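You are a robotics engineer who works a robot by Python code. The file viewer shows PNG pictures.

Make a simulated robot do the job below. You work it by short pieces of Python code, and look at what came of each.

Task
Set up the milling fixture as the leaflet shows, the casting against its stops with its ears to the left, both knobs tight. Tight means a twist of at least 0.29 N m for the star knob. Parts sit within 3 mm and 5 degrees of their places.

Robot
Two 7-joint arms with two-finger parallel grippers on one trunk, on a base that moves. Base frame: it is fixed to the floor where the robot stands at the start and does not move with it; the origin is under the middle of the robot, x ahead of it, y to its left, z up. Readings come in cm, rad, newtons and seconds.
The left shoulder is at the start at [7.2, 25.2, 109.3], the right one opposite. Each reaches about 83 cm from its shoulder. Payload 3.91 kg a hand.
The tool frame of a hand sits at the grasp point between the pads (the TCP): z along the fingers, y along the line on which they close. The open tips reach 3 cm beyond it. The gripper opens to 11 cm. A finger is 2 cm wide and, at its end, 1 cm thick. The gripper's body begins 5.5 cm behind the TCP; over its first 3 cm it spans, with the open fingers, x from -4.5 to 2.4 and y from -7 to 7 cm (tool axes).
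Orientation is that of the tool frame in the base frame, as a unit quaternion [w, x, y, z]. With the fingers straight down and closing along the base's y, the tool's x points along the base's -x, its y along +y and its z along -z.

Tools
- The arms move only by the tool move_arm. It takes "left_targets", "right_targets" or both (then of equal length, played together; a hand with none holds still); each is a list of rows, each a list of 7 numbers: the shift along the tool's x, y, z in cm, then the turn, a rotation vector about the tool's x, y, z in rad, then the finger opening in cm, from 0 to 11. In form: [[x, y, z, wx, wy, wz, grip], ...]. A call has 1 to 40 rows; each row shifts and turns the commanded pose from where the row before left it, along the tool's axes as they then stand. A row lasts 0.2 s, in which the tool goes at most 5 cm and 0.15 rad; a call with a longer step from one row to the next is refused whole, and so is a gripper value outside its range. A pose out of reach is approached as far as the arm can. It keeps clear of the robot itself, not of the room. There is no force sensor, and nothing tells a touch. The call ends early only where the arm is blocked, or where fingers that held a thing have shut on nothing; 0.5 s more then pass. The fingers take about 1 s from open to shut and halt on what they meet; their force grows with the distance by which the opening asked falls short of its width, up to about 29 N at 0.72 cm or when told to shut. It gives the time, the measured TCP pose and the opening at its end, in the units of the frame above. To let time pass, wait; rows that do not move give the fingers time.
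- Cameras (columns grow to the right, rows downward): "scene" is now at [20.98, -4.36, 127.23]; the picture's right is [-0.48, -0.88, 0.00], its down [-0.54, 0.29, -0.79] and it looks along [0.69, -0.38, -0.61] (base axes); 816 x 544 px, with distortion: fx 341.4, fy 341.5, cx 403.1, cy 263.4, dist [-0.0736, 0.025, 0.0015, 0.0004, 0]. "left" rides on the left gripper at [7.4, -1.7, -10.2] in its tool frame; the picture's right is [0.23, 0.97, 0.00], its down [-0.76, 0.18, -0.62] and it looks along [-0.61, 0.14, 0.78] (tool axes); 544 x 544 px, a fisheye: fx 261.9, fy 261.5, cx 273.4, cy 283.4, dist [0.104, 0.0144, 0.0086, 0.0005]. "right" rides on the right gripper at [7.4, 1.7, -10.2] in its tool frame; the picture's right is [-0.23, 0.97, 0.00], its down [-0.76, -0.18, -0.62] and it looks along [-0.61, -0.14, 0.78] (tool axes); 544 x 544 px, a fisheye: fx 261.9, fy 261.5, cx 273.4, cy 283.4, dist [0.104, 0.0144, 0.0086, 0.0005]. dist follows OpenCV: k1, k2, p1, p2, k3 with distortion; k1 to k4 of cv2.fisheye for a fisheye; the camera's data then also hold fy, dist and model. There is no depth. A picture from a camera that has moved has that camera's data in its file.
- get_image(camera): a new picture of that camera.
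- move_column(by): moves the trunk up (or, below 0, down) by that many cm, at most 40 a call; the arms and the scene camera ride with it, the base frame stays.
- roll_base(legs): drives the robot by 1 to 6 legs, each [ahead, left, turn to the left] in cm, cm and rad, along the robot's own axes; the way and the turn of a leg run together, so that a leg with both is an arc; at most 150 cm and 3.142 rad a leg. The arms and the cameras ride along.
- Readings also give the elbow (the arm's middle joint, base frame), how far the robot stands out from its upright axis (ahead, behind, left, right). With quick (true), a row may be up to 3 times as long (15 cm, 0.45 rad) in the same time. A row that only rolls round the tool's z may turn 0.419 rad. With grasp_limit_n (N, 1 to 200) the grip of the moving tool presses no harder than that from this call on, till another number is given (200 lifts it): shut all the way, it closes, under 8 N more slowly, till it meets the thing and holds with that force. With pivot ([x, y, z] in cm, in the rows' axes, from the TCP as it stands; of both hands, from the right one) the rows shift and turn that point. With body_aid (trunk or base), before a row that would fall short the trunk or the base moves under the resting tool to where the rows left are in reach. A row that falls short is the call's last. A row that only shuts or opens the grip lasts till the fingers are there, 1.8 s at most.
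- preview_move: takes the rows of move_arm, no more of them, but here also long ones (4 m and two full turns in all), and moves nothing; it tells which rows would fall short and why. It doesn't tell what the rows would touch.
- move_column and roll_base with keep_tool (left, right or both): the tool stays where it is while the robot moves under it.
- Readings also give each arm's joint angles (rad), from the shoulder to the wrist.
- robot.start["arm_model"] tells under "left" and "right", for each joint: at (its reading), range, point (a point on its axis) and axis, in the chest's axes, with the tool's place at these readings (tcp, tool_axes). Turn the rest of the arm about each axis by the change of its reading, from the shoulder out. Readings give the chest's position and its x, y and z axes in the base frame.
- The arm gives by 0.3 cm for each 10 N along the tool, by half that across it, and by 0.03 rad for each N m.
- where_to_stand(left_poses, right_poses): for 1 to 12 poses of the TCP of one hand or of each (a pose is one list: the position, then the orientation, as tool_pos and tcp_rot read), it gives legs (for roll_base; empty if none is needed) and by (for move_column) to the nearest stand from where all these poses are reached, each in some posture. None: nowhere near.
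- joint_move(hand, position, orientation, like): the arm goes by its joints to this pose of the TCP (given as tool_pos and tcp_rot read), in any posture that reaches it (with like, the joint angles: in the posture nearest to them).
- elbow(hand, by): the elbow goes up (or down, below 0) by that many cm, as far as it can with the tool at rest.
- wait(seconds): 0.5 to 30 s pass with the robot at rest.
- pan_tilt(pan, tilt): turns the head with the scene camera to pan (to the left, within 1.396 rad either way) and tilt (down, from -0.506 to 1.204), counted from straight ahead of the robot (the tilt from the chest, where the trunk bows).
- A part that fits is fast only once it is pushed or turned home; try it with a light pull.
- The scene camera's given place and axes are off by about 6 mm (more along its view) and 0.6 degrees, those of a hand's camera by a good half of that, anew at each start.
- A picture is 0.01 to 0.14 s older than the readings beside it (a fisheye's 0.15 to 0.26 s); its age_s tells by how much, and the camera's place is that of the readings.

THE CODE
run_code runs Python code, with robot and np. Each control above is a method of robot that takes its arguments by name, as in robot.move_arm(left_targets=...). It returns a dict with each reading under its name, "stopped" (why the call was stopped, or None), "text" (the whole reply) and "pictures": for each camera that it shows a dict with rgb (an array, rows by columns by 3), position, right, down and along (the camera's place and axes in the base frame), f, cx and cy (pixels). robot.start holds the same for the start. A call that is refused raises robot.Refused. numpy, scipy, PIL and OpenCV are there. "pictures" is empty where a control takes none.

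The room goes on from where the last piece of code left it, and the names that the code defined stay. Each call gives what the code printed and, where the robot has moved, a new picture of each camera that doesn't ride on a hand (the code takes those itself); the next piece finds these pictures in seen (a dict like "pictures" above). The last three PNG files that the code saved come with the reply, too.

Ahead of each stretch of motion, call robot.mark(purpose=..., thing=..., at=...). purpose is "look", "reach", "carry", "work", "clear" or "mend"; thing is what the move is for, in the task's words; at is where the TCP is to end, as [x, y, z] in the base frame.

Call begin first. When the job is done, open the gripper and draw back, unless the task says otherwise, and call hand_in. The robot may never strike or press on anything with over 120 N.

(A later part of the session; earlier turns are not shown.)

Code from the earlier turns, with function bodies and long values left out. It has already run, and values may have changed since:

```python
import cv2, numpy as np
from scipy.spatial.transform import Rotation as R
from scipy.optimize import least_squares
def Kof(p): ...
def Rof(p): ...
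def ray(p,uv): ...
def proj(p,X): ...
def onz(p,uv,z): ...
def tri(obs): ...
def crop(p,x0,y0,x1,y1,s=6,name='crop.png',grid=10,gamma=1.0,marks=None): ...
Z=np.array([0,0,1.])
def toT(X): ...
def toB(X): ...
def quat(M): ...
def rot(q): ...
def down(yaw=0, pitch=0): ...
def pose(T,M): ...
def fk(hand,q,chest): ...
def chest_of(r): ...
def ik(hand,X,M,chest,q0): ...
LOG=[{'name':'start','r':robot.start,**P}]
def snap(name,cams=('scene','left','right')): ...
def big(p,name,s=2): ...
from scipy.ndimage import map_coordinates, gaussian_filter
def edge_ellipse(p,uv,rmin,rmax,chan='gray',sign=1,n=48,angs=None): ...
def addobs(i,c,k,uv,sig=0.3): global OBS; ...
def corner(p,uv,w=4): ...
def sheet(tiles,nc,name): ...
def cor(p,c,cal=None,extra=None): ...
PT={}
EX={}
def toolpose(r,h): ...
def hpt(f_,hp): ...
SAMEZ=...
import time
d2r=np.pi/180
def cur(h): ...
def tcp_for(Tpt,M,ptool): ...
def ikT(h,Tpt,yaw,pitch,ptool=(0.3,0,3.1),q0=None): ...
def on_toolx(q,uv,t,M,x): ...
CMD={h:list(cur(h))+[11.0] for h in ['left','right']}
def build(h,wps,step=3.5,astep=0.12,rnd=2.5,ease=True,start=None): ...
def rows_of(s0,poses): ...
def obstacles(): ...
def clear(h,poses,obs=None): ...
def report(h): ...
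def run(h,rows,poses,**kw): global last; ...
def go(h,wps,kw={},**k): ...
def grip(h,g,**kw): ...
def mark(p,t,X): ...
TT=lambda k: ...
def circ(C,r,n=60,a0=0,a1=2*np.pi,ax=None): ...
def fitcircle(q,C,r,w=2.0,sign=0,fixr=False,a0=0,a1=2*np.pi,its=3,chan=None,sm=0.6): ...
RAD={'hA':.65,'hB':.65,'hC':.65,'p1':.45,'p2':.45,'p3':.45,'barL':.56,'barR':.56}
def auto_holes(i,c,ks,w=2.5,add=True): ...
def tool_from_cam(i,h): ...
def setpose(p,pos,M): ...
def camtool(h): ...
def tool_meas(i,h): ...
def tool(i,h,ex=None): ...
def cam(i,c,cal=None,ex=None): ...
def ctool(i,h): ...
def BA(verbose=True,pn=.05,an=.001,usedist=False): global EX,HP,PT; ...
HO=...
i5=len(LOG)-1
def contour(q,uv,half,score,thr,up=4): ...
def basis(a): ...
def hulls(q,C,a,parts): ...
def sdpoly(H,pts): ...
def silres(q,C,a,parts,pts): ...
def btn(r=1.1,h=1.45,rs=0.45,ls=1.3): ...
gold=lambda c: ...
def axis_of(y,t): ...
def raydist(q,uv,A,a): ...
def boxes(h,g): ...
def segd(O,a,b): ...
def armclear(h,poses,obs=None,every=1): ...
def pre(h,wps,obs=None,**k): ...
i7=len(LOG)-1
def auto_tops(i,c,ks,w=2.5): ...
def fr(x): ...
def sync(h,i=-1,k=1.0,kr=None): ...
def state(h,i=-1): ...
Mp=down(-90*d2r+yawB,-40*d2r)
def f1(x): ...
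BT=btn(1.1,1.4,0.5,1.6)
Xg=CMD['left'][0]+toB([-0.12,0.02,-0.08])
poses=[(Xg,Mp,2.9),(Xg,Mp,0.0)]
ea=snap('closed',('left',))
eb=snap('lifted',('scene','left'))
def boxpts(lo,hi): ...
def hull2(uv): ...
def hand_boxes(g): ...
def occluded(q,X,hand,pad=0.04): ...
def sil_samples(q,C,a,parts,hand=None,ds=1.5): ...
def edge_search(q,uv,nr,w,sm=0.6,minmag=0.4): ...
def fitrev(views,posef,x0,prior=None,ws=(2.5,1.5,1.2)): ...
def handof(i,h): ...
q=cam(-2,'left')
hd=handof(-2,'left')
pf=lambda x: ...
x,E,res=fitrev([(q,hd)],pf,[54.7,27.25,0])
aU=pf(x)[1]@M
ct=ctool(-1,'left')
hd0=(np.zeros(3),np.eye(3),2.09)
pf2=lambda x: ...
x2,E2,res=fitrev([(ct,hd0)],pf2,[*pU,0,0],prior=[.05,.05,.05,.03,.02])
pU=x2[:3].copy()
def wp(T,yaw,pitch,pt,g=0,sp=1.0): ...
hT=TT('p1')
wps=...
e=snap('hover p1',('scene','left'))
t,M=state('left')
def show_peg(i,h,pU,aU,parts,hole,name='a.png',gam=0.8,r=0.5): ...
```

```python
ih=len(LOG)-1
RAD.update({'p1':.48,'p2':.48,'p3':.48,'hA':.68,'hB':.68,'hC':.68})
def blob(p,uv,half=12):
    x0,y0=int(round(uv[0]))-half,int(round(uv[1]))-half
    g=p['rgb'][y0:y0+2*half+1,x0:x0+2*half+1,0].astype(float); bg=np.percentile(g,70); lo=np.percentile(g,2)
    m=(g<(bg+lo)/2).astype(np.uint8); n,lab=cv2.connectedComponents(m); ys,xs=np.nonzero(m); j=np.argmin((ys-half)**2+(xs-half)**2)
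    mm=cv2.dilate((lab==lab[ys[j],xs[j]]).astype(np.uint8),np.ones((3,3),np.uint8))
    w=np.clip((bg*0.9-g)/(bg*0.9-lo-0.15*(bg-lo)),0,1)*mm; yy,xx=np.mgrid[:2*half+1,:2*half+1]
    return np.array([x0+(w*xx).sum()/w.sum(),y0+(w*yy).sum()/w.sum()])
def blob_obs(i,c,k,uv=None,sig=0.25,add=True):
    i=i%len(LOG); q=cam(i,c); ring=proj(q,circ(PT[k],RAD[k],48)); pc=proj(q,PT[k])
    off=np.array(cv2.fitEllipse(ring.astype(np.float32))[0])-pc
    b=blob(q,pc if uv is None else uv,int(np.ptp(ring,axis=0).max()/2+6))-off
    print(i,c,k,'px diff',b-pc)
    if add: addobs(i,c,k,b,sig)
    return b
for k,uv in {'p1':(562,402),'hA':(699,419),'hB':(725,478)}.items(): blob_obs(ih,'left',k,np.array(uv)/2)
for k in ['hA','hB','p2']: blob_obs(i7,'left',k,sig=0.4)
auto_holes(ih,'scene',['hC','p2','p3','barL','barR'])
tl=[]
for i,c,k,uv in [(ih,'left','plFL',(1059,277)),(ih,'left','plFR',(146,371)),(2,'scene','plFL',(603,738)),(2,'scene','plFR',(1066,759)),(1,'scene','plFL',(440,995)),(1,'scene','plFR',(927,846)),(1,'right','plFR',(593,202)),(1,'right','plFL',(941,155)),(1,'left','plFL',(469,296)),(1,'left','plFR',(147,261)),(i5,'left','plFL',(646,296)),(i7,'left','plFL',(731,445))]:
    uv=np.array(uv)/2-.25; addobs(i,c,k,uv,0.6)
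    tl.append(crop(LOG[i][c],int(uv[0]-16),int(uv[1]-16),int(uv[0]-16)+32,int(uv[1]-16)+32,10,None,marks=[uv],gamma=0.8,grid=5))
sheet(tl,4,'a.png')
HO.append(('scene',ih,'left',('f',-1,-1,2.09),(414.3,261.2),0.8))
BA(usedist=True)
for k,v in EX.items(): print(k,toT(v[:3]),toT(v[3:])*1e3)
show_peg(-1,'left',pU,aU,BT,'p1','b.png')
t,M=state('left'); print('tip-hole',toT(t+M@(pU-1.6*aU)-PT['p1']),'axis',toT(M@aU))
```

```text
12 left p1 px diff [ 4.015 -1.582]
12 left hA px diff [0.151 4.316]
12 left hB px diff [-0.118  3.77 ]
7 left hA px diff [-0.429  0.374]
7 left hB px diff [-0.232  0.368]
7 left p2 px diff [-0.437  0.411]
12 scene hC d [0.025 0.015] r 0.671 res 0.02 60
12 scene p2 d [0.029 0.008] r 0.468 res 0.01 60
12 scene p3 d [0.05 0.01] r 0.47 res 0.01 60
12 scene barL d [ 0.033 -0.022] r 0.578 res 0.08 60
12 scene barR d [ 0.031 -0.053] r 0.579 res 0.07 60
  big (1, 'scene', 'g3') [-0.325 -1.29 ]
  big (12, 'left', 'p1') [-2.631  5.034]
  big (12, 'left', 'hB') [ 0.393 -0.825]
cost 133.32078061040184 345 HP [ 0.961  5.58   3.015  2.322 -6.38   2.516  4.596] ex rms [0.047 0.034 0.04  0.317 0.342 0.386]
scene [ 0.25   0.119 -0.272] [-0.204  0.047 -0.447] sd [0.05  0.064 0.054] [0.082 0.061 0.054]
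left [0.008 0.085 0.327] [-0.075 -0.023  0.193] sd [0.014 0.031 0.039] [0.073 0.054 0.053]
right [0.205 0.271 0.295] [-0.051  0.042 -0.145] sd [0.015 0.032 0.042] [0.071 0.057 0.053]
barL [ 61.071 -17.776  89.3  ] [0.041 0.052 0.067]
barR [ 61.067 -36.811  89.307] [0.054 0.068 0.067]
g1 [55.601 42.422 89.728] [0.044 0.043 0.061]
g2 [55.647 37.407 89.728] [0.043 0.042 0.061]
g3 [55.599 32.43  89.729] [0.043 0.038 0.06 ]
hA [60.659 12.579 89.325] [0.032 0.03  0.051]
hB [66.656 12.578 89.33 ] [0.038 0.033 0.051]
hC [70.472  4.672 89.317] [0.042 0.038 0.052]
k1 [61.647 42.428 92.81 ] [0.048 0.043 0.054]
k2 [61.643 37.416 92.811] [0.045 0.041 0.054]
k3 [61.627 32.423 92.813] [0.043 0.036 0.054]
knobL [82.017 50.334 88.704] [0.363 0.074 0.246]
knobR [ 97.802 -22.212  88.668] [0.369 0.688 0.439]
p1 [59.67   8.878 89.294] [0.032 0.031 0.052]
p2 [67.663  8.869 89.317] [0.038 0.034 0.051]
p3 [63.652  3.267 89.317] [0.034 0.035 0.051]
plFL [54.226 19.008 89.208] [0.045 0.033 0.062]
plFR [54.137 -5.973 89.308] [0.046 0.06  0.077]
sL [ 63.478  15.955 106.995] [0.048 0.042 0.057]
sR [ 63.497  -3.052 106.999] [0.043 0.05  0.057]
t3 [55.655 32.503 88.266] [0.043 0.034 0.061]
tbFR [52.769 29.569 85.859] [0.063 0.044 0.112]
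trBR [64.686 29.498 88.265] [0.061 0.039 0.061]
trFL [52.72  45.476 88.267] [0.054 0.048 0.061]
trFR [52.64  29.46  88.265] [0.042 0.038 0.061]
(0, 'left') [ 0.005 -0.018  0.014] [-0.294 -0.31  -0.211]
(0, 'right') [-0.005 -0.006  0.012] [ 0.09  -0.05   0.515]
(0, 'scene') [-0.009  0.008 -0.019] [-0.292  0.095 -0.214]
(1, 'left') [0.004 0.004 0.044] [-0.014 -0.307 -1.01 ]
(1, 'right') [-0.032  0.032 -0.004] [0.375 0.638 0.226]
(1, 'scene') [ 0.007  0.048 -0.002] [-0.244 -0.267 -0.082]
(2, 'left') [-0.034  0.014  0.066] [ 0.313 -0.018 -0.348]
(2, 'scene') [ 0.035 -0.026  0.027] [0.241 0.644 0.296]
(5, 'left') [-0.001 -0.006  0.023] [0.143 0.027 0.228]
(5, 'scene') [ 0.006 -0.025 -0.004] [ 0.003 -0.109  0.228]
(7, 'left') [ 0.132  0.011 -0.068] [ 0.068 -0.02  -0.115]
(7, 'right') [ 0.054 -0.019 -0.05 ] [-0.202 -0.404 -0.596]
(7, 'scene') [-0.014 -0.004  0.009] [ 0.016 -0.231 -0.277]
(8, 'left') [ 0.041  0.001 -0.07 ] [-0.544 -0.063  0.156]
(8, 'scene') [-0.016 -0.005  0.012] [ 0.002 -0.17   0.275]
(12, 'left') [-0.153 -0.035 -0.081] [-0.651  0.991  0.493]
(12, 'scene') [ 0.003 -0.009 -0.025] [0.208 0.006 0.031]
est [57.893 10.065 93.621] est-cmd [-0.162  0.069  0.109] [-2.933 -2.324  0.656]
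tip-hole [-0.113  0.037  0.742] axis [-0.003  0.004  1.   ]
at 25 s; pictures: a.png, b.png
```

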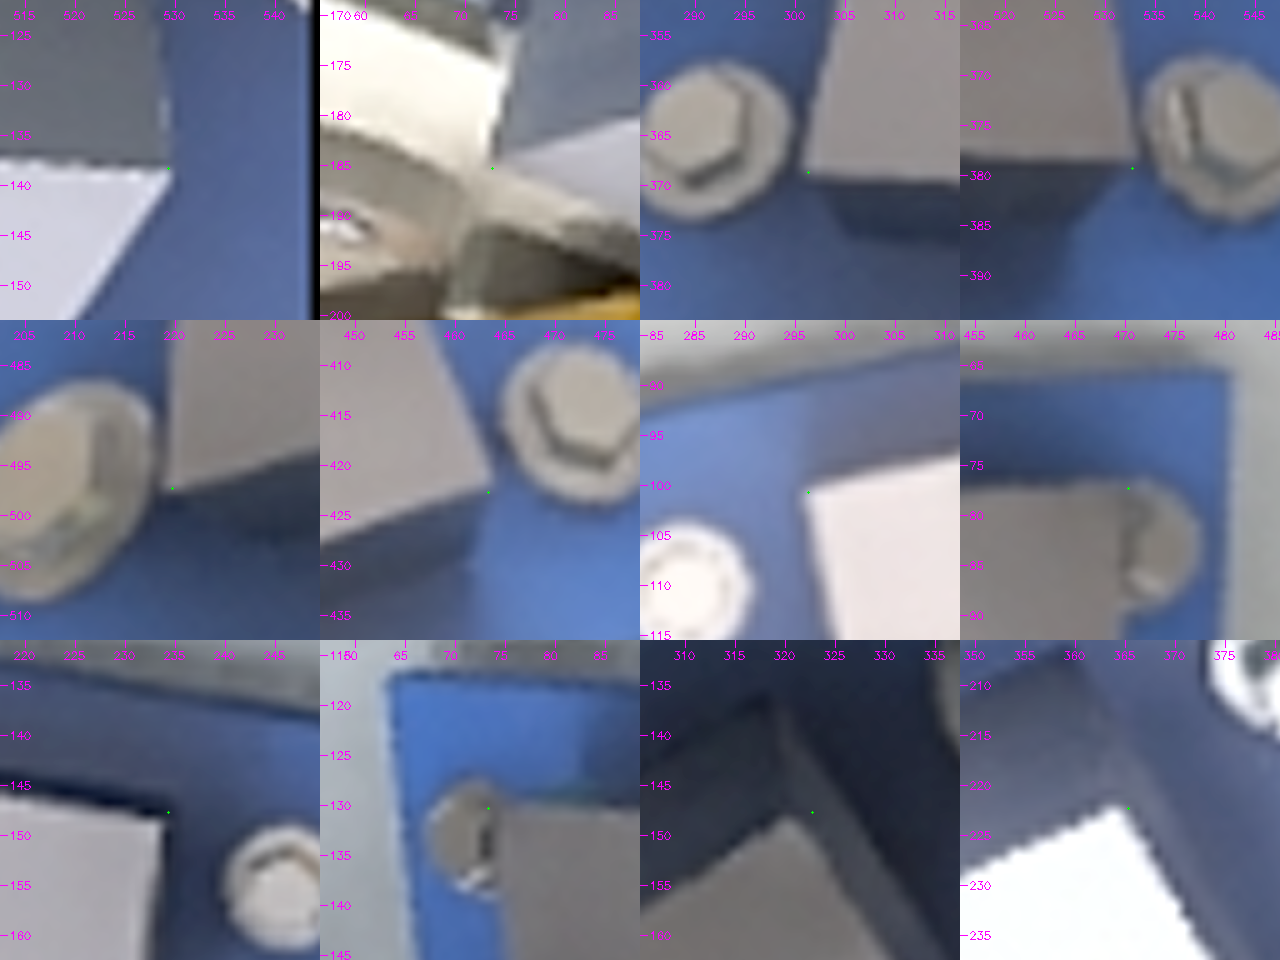

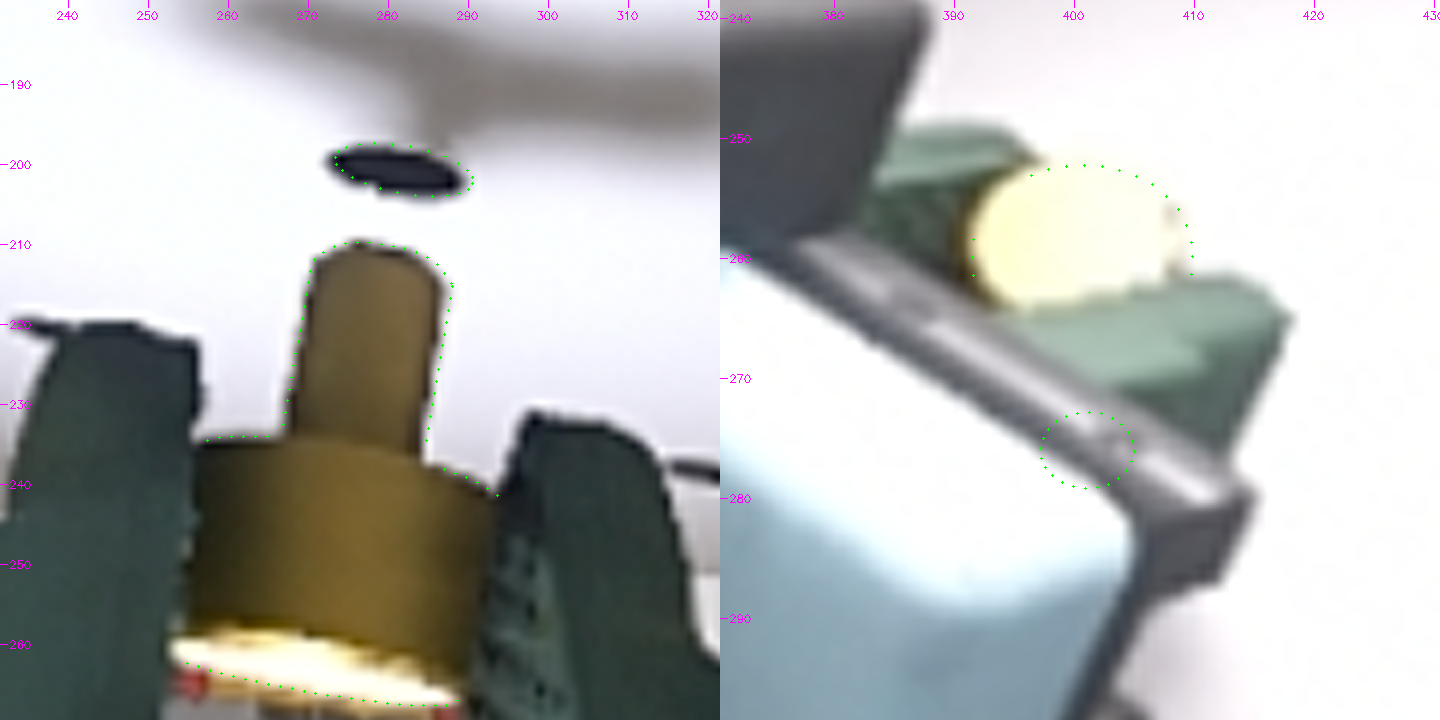

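```python
def ell_obs(i,c,k,uv,sig=0.25):
    i=i%len(LOG); q=cam(i,c); ring=proj(q,circ(PT[k],RAD[k],48)); off=np.array(cv2.fitEllipse(ring.astype(np.float32))[0])-proj(q,PT[k]); addobs(i,c,k,np.array(uv)-off,sig)
ell_obs(ih,'left','p1',(281.0,200.85))
for i,c,k,uv in [(ih,'left','plFL',(529.7,138.7)),(ih,'left','plFR',(72.6,185.0)),(2,'scene','plFL',(300.6,368.8)),(2,'scene','plFR',(533.3,378.5)),(1,'scene','plFL',(218.9,497.4)),(1,'scene','plFR',(463.9,421.8)),(1,'right','plFR',(296.2,100.6)),(1,'right','plFL',(470.2,77.0)),(1,'left','plFL',(233.8,148.8)),(1,'left','plFR',(73.9,129.2)),(i5,'left','plFL',(320.3,148)),(i7,'left','plFL',(364.4,221.9))]: addobs(i,c,k,uv,0.4)
SAMEZ[0]=SAMEZ[0]+('plFL','plFR')
t0=time.time();BA(usedist=True,pn=0.08,an=0.0015);print(time.time()-t0)
for k,v in EX.items(): print(k,toT(v[:3]),toT(v[3:])*1e3)
show_peg(-1,'left',pU,aU,BT,'p1','b.png')
t,M=state('left'); print('tip-hole',toT(t+M@(pU-1.6*aU)-PT['p1']),'axis',toT(M@aU))
q=cam(ih,'scene'); crop(q,375,240,425,290,16,'a.png',marks=proj(q,t+np.array([[x,y,z] for x in (-.96,.96) for y in (-1.13,-2.1,1.13,2.1) for z in (3,2,1)])@M.T))
```

```text
cost 58.14164453583939 347 HP [ 0.96   5.582  2.989  2.317 -6.415  2.515  4.595] ex rms [0.049 0.037 0.048 0.443 0.736 0.434]
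scene [ 0.253  0.102 -0.31 ] [-0.209  0.021 -0.457] sd [0.066 0.08  0.071] [0.097 0.076 0.07 ]
left [0.005 0.119 0.303] [-0.01  -0.016  0.162] sd [0.015 0.033 0.044] [0.073 0.064 0.059]
right [0.201 0.299 0.266] [-0.017  0.07  -0.16 ] sd [0.017 0.034 0.046] [0.082 0.068 0.061]
barL [ 61.038 -17.733  89.372] [0.051 0.058 0.074]
barR [ 61.043 -36.75   89.375] [0.066 0.073 0.075]
g1 [55.538 42.405 89.817] [0.058 0.053 0.073]
g2 [55.583 37.386 89.817] [0.057 0.051 0.073]
g3 [55.538 32.41  89.818] [0.055 0.047 0.072]
hA [60.62  12.596 89.389] [0.04  0.038 0.059]
hB [66.611 12.598 89.393] [0.046 0.041 0.059]
hC [70.421  4.694 89.386] [0.05  0.046 0.059]
k1 [61.595 42.408 92.893] [0.061 0.053 0.067]
k2 [61.586 37.391 92.894] [0.058 0.05  0.067]
k3 [61.565 32.402 92.897] [0.056 0.045 0.066]
knobL [81.879 50.275 88.816] [0.373 0.084 0.253]
knobR [ 97.63  -22.097  88.794] [0.376 0.698 0.446]
p1 [59.619  8.881 89.382] [0.039 0.039 0.059]
p2 [67.614  8.887 89.386] [0.046 0.042 0.059]
p3 [63.61   3.287 89.387] [0.043 0.042 0.059]
plFL [54.106 18.973 89.384] [0.04  0.037 0.059]
plFR [54.127 -5.984 89.383] [0.046 0.052 0.059]
sL [ 63.444  15.968 107.042] [0.054 0.048 0.064]
sR [ 63.475  -3.035 107.046] [0.05  0.055 0.064]
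t3 [55.611 32.472 88.374] [0.052 0.043 0.071]
tbFR [52.738 29.552 85.961] [0.07  0.051 0.118]
trBR [64.607 29.48  88.372] [0.068 0.048 0.071]
trFL [52.665 45.444 88.373] [0.062 0.056 0.07 ]
trFR [52.6   29.435 88.372] [0.051 0.046 0.071]
3.5633034706115723
(0, 'left') [ 0.007 -0.021  0.021] [-0.314 -0.337 -0.05 ]
(0, 'right') [-0.012 -0.009  0.017] [ 0.246 -0.289  0.77 ]
(0, 'scene') [ 0.009  0.002 -0.015] [-0.227  0.04  -0.248]
(1, 'left') [-0.007  0.008  0.063] [ 0.208 -0.341 -0.968]
(1, 'right') [-0.04   0.04  -0.005] [0.622 0.834 0.354]
(1, 'scene') [ 0.003  0.052 -0.002] [-0.404 -0.165 -0.005]
(2, 'left') [-0.094 -0.018  0.13 ] [ 0.456  0.044 -0.591]
(2, 'scene') [ 0.042 -0.029  0.038] [0.236 1.225 0.418]
(5, 'left') [0.005 0.008 0.031] [-0.356 -0.253 -0.21 ]
(5, 'scene') [ 0.003 -0.018 -0.007] [-0.109  0.001  0.116]
(7, 'left') [ 0.175  0.002 -0.055] [ 0.218 -0.002  0.001]
(7, 'right') [ 0.057 -0.003 -0.064] [-0.18  -0.363 -0.663]
(7, 'scene') [-0.028 -0.011  0.01 ] [ 0.02  -0.371 -0.129]
(8, 'left') [ 0.019  0.024 -0.057] [-0.557 -0.12   0.566]
(8, 'scene') [-0.017 -0.003  0.007] [-0.057 -0.25   0.142]
(12, 'left') [-0.096 -0.022 -0.062] [-1.348  2.482 -0.315]
(12, 'scene') [-0.001 -0.009 -0.03 ] [ 0.1   -0.053  0.063]
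est [57.951 10.078 93.639] est-cmd [-0.105  0.082  0.127] [-3.631 -0.833 -0.15 ]
tip-hole [-0.011  0.043  0.671] axis [-0.002  0.005  1.   ]
at 25 s; pictures: b.png, a.png
```

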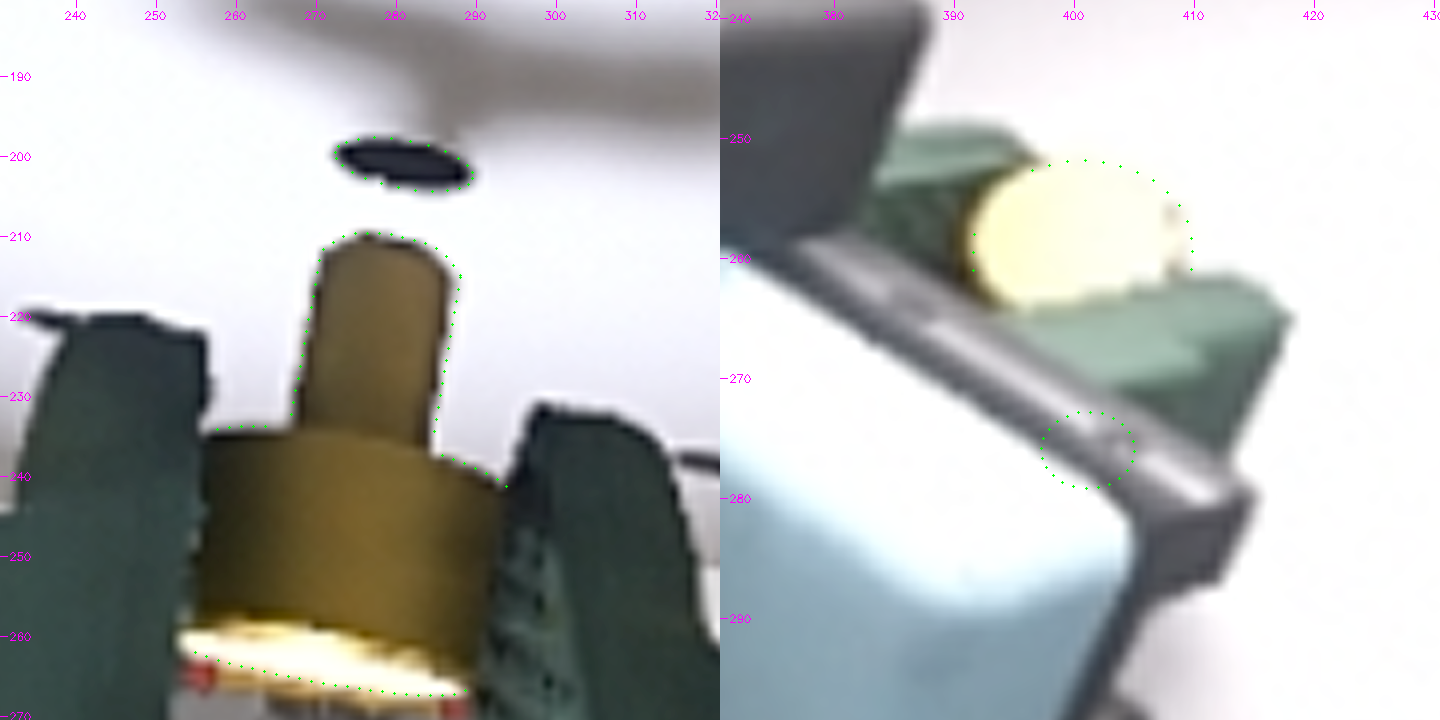

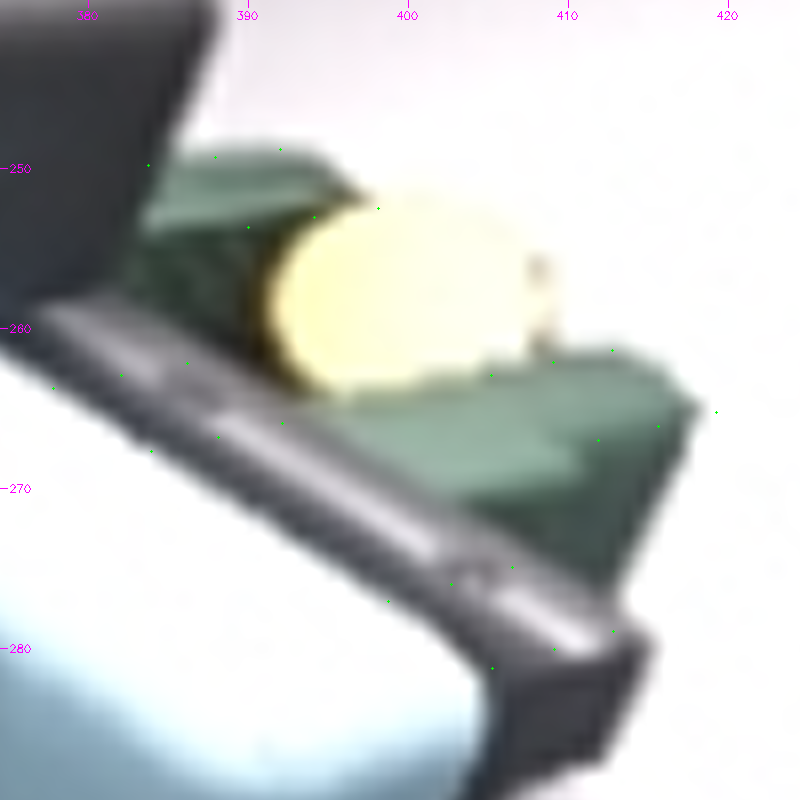

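```python
def nudge(h,dT,n=3,g=None,drot=None,**kw):
    p0,M0,g0=CMD[h]; d=toB(dT); poses=[]
    for k in range(1,n+1):
        Mk=M0 if drot is None else R.from_rotvec(toB(drot)*k/n).as_matrix()@M0
        poses.append((p0+d*k/n,Mk,g0 if g is None else g))
    return run(h,rows_of(CMD[h],poses),poses,**kw)
nudge('left',[0.01,-0.04,-1.02],4)
e=snap('mouth p1',('scene','left')); t,M=state('left')
show_peg(-1,'left',pU,aU,BT,'p1','b.png')
```

```text
left t 25.7 tcp(T) [58.09 10.14 92.46] err [ 0.025  0.184 -0.032] rot err mrad [-0.909 -2.066  0.472] gap 2.09 stopped None q [2.185, 0.571, -1.84, 2.393, 0.56, -1.175, 1.508]
   >> left joints allow a turn about the tool's z of: [5.585, -2.967]
est [58.071 10.053 92.452] est-cmd [ 0.006  0.097 -0.04 ] [-1.101 -0.87   0.052]
at 26 s; pictures: scene, b.png
```

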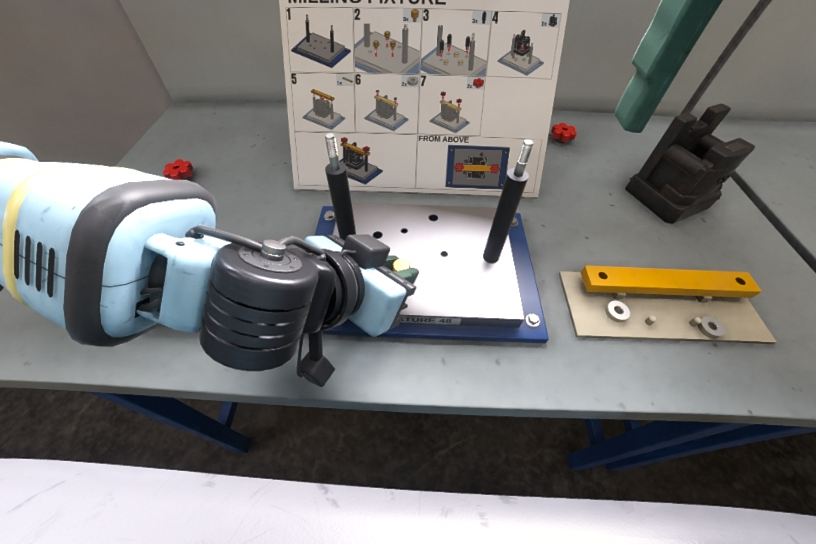

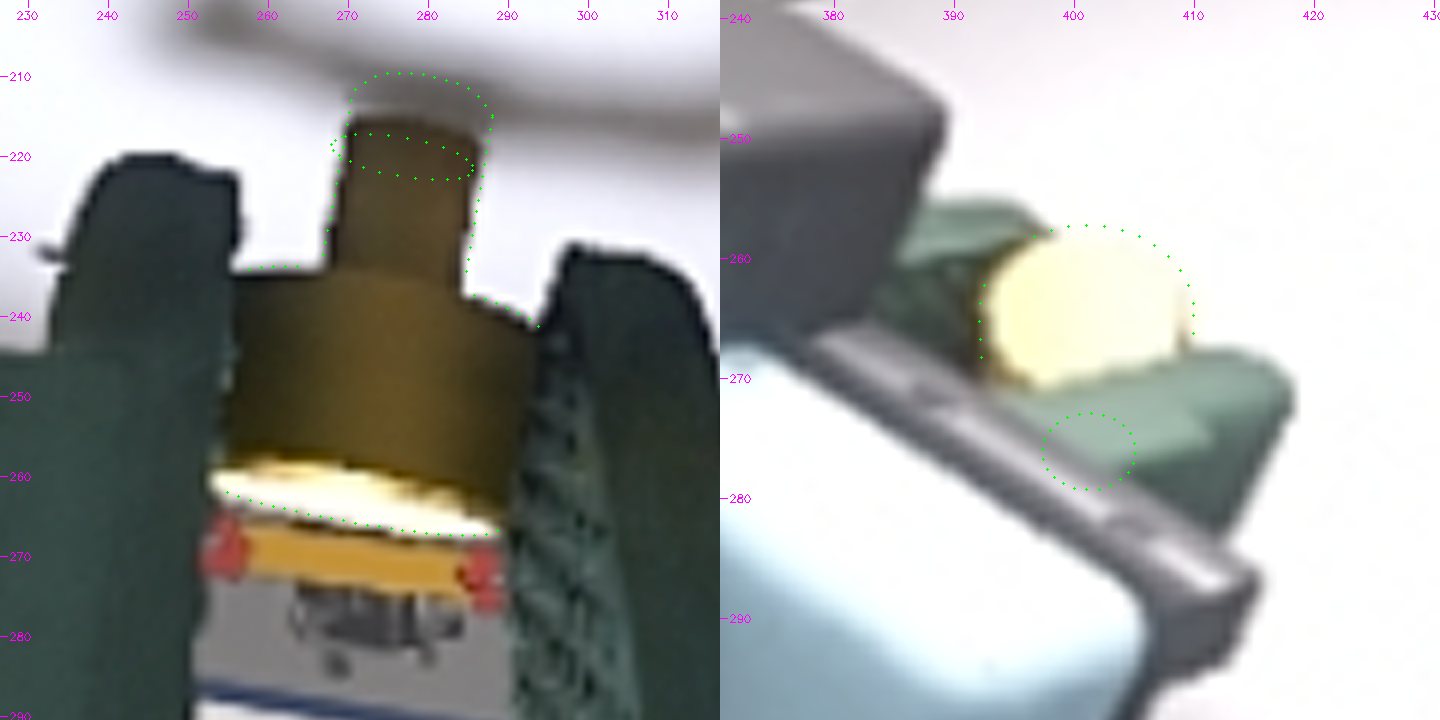

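```python
p0,M0,_=CMD['left']
poses=[(p0-0.2*Z,M0,0),(p0-0.38*Z,M0,0),(p0-0.38*Z,M0,0),(p0-0.38*Z,M0,3.2)]
run('left',rows_of(CMD['left'],poses),poses)
e=snap('released p1',('scene','left')); t,M=state('left')
def show_seated(i,h,parts,hole,name='a.png',gam=0.8,dz=0):
    hd=handof(i,h); tl=[]
    for c,half in [(h,45),('scene',30)]:
        q=cam(i,c); ctr=proj(q,PT[hole]+1.5*Z).astype(int)
        tl.append(crop(q,ctr[0]-half,ctr[1]-half,ctr[0]+half,ctr[1]+half,360//half,None,gamma=gam,marks=sil_samples(q,PT[hole]+dz*Z,Z,parts[:1],hand=hd)[0]))
    sheet(tl,2,name)
show_seated(-1,'left',BT,'p1')
```

```text
left t 26.8 tcp(T) [57.982  9.919 92.03 ] err [-0.083 -0.037 -0.082] rot err mrad [-0.909 -2.066  0.472] gap 3.18 stopped None q [2.175, 0.565, -1.841, 2.389, 0.55, -1.178, 1.51]
   >> left joints allow a turn about the tool's z of: [5.585, -2.967]
est [58.065  9.905 92.096] est-cmd [-0.    -0.051 -0.016] [-1.313 -0.776  0.047]
at 27 s; pictures: scene, a.png
```

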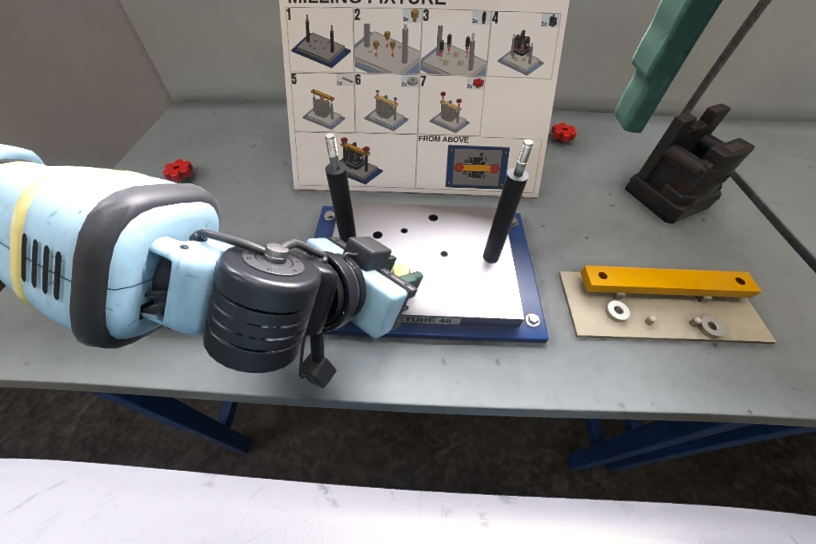

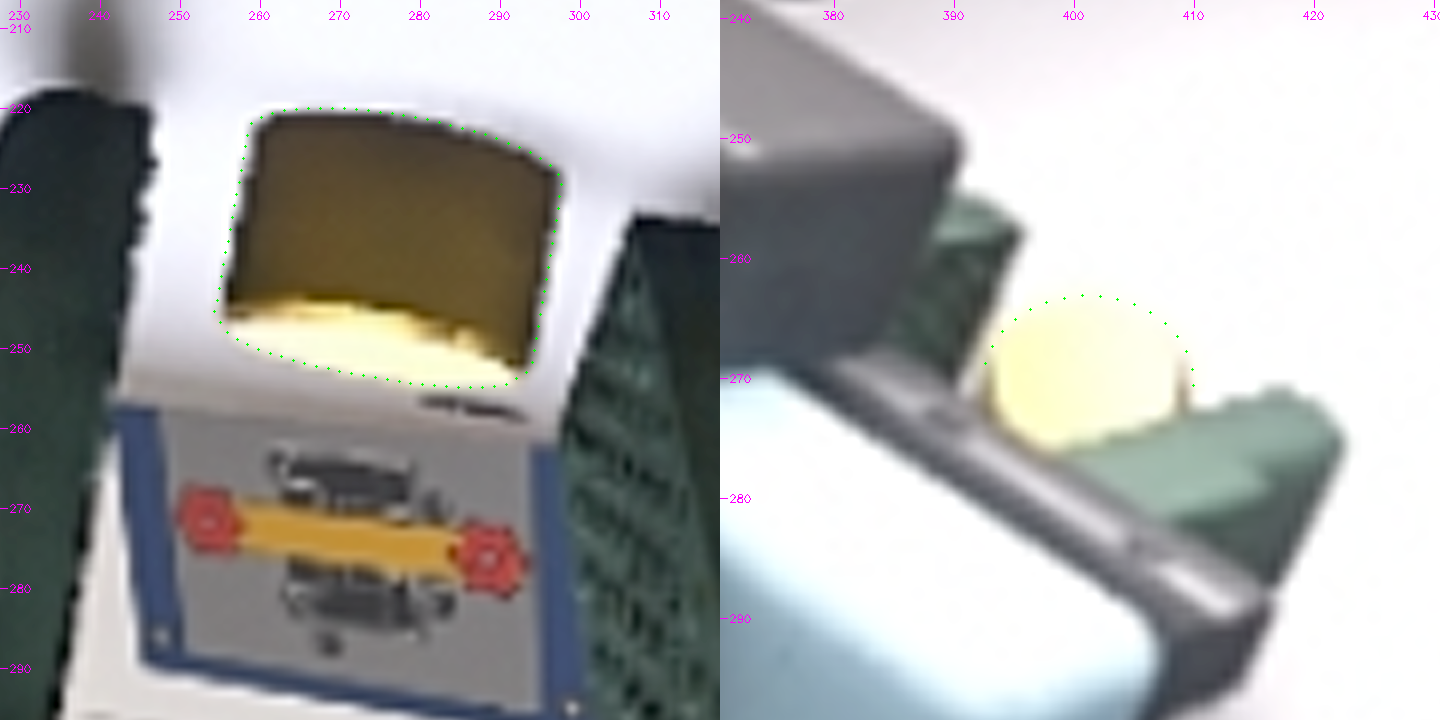

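```python
pb=(0.1,0,3.0)
g=TT('g2'); zt=TT('t3')[2]
Wg=wp([g[0]+.02,g[1]+.04,zt+0.30],-40,10,pb,3.6)
p0,M0,_=CMD['left']
w1=[(p0+3.0*Z-0.5*M0[:,2],M0,3.6,0.7),wp([54,14,94.5],-40,35,pb,3.6),wp([54,30,94],-40,15,pb,3.6),(Wg[0]+3*Z,Wg[1],3.6)]
rows,poses=build('left',w1,rnd=2); print(clear('left',poses),armclear('left',poses))
mark('reach','second rest button in the tray',Wg[0])
assert clear('left',poses)['sL'][0]>1.2
run('left',rows,poses)
e=snap('above g2',('scene','left')); state('left')
def fit_std(i,h,k,parts,z,name='a.png',both=False):
    q=cam(i,h); hd=handof(i,h)
    pf=lambda x:(toB([x[0],x[1],z]),Z,parts)
    x,E,res=fitrev([(q,hd)],pf,TT(k)[:2],ws=(4,2.5,1.5,1.2)); print('fit',x,'vs',TT(k)[:2],res)
    c=proj(q,pf(x)[0]+1.5*Z).astype(int)
    crop(q,c[0]-55,c[1]-50,c[0]+55,c[1]+50,7,name,gamma=0.8,marks=sil_samples(q,*pf(x),hand=hd)[0])
    return pf(x)[0]
Cg=fit_std(-1,'left','g2',BT[:1],zt)
auto_holes(-1,'left',['t3'],w=3.5,add=False)
```

```text
{'sL': (3.28, 0, 'body'), 'sR': (8.91, 0, 'fin'), 'leaf': (16.43, 0, 'fin')} ({'sL': (10.9, 0), 'sR': (21.0, 0), 'leaf': (29.4, 0)}, array([ 2.914,  1.196, -2.36 ,  2.279,  1.724, -1.222,  0.277]))
left t 29.8 tcp(T) [55.249 37.869 94.83 ] err [-0.031  0.171  0.184] rot err mrad [ 0.961 -2.058 -0.365] gap 3.59 stopped None q [2.534, 1.283, -1.901, 2.278, 1.667, -1.391, 0.291]
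   >> left joints allow a turn about the tool's z of: [3.142, -2.618]
est [55.259 37.826 94.821] est-cmd [-0.021  0.128  0.175] [-0.352 -2.59  -0.036]
fit [55.496 37.497] vs [55.583 37.386] 0.22769288384414638
15 left t3 d [-0.121  0.05 ] r 0.551 res 0.12 58
at 30 s; pictures: scene, a.png
```

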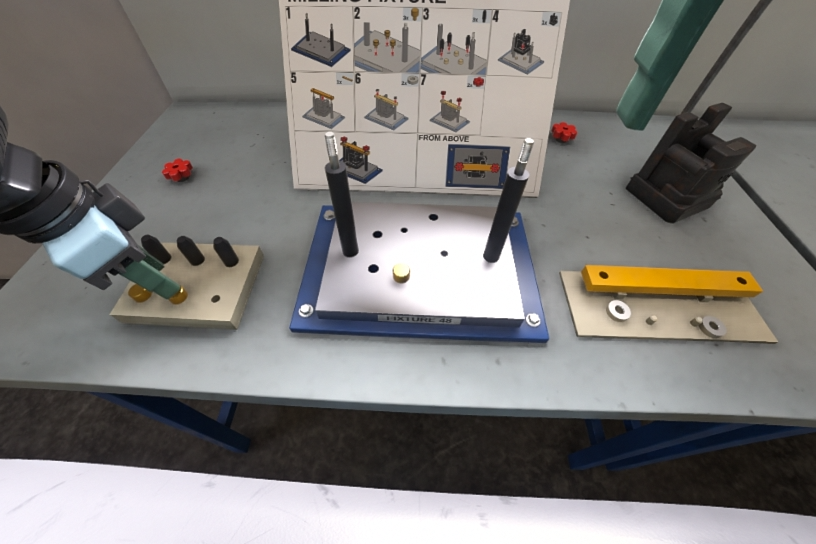

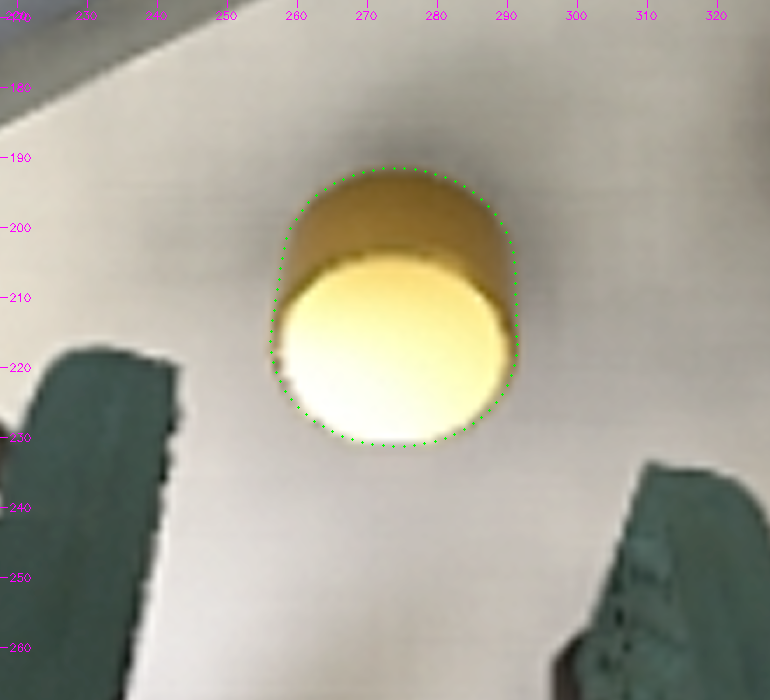

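```python
sync('left',k=0.3)
g=toT(Cg); Wg=wp([g[0],g[1],zt+0.30],-40,10,pb,3.2)
rows,poses=build('left',[Wg],step=1.6); poses+= [(Wg[0],Wg[1],0.0)]
run('left',rows_of(CMD['left'],poses),poses)
ea=snap('grasp g2',('scene','left')); t,M=state('left')
C=fit_std(-1,'left','g2',BT[:1],zt)
pU=(C-t)@M; aU=Z@M; print(pU,aU)
mark('carry','second rest button to the right small hole',wp(TT('p3'),-50,10,pU)[0])
go('left',[(Wg[0]+2.6*Z,Wg[1],0)],step=1.2)
eb=snap('lifted g2',('scene','left')); state('left')
sheet([crop(e_['left'],230,195,320,280,9,None,gamma=0.7,marks=sil_samples(ctool(-1,'left'),pU,aU,BT,hand=hd0)[0]) for e_ in (ea,eb)],2,'a.png')
```

```text
left t 32.2 tcp(T) [55.246 37.74  91.62 ] err [ 0.074 -0.028 -0.026] rot err mrad [ 6.813 -0.022  2.735] gap 2.11 stopped None q [2.457, 1.279, -1.929, 2.29, 1.58, -1.33, 0.312]
   >> left joints allow a turn about the tool's z of: [3.316, -2.618]
est [55.241 37.634 91.581] est-cmd [ 0.068 -0.134 -0.065] [ 4.617 -0.511  1.355]
fit [55.526 37.388] vs [55.583 37.386] 0.24338825622322913
[ 0.178 -0.018  3.224] [-0.171  0.004 -0.985]
left t 33.5 tcp(T) [55.187 37.834 94.21 ] err [ 0.015  0.066 -0.036] rot err mrad [0.971 6.091 2.   ] gap 2.11 stopped None q [2.496, 1.283, -1.88, 2.279, 1.653, -1.391, 0.297]
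   >> left joints allow a turn about the tool's z of: [3.316, -2.618]
est [55.176 37.771 94.202] est-cmd [ 0.004  0.003 -0.044] [1.72  5.427 1.657]
at 33 s; pictures: scene, a.png
```

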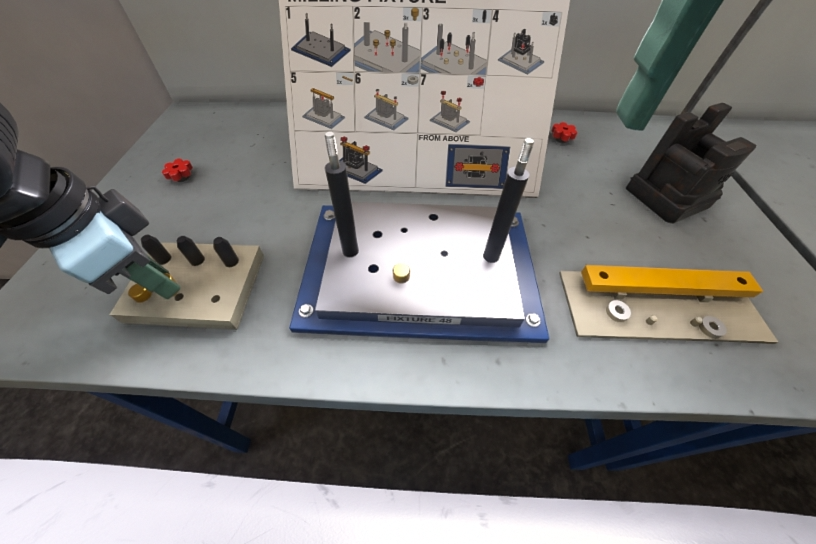

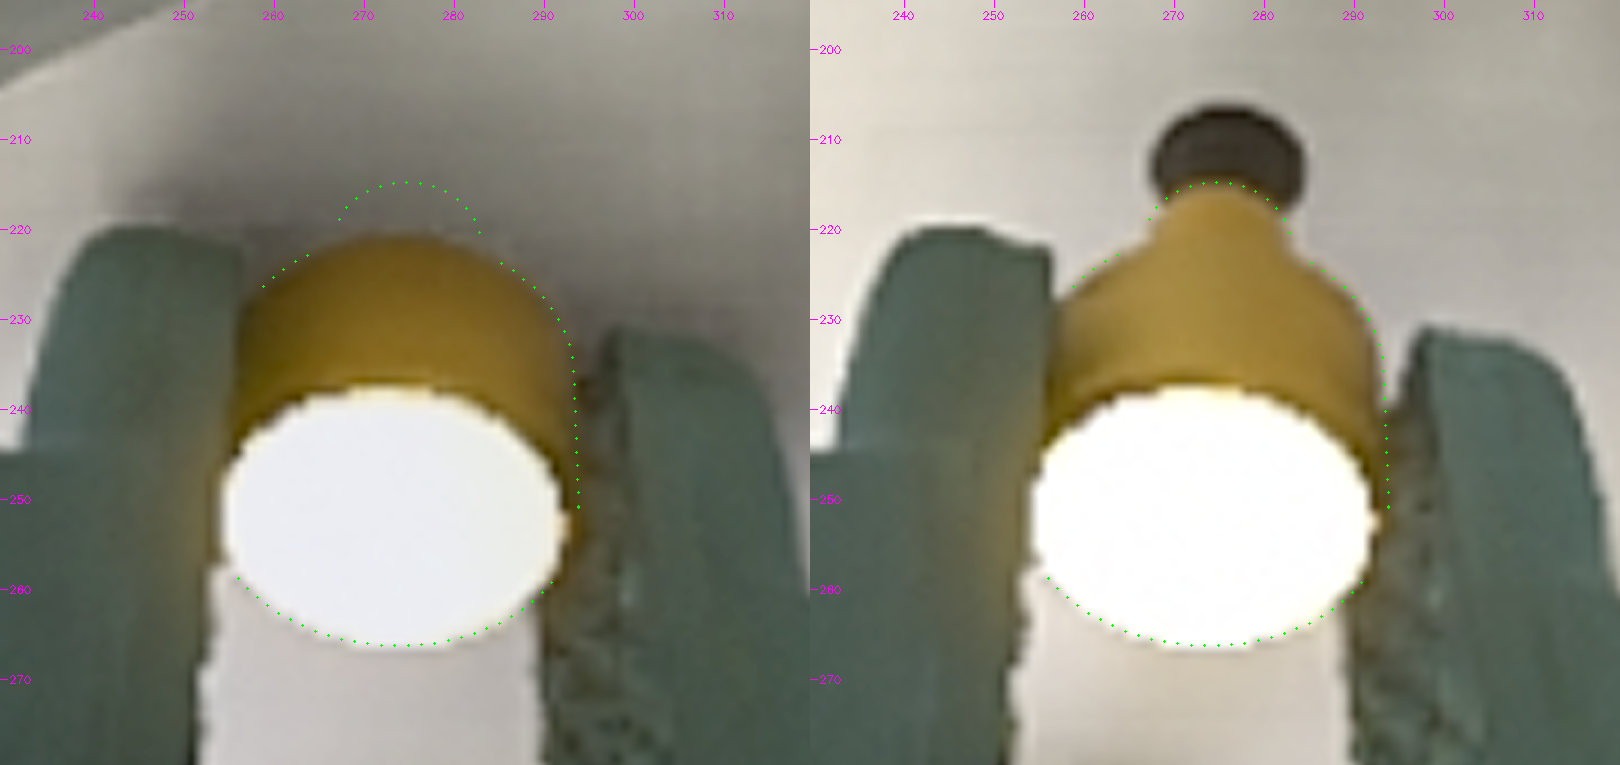

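```python
def checked(h,wps,minc=1.0,obs=None,kw={},**k):
    rows,poses=build(h,wps,**k); c=clear(h,poses,obs); a,qe=armclear(h,poses,obs); print(len(rows),c,a,qe)
    assert min(v[0] for v in c.values())>minc and min(v[0] for v in a.values())>minc
    tx=robot.preview_move(**{h+'_targets':rows})['text']; assert 'every row is in reach' in tx,tx
    return run(h,rows,poses,**kw)
hT=TT('p3')
w1=[wp([55,35,93.5],-40,10,pU),wp([54,14,94],-48,10,pU),wp([58,6.5,94],-52,10,pU),wp(hT+[0,0,1.6+1.2],-52,10,pU,sp=0.7)]
checked('left',w1,rnd=2,step=3.0)
e=snap('hover p3',('scene','left')); t,M=state('left')
big(e['left'],'left.png')
show_peg(-1,'left',pU,aU,BT,'p3')
```

```text
16 {'sL': (2.47, 9, 'body'), 'sR': (1.55, 15, 'bump'), 'leaf': (12.89, 15, 'fin')} {'sL': (3.1, 15), 'sR': (5.8, 15), 'leaf': (22.6, 15)} [ 2.373  0.188 -1.751  1.629  1.746 -1.28   0.52 ]
left t 37.1 tcp(T) [63.536  3.416 95.29 ] err [ 0.149 -0.185 -0.103] rot err mrad [-3.466  0.503  2.328] gap 2.11 stopped None q [2.377, 0.182, -1.765, 1.625, 1.752, -1.264, 0.522]
   >> left joints allow a turn about the tool's z of: [3.491, -2.793]
est [63.489  3.398 95.307] est-cmd [ 0.102 -0.202 -0.086] [-3.165  0.582  2.627]
at 37 s; pictures: scene, left.png, a.png
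```

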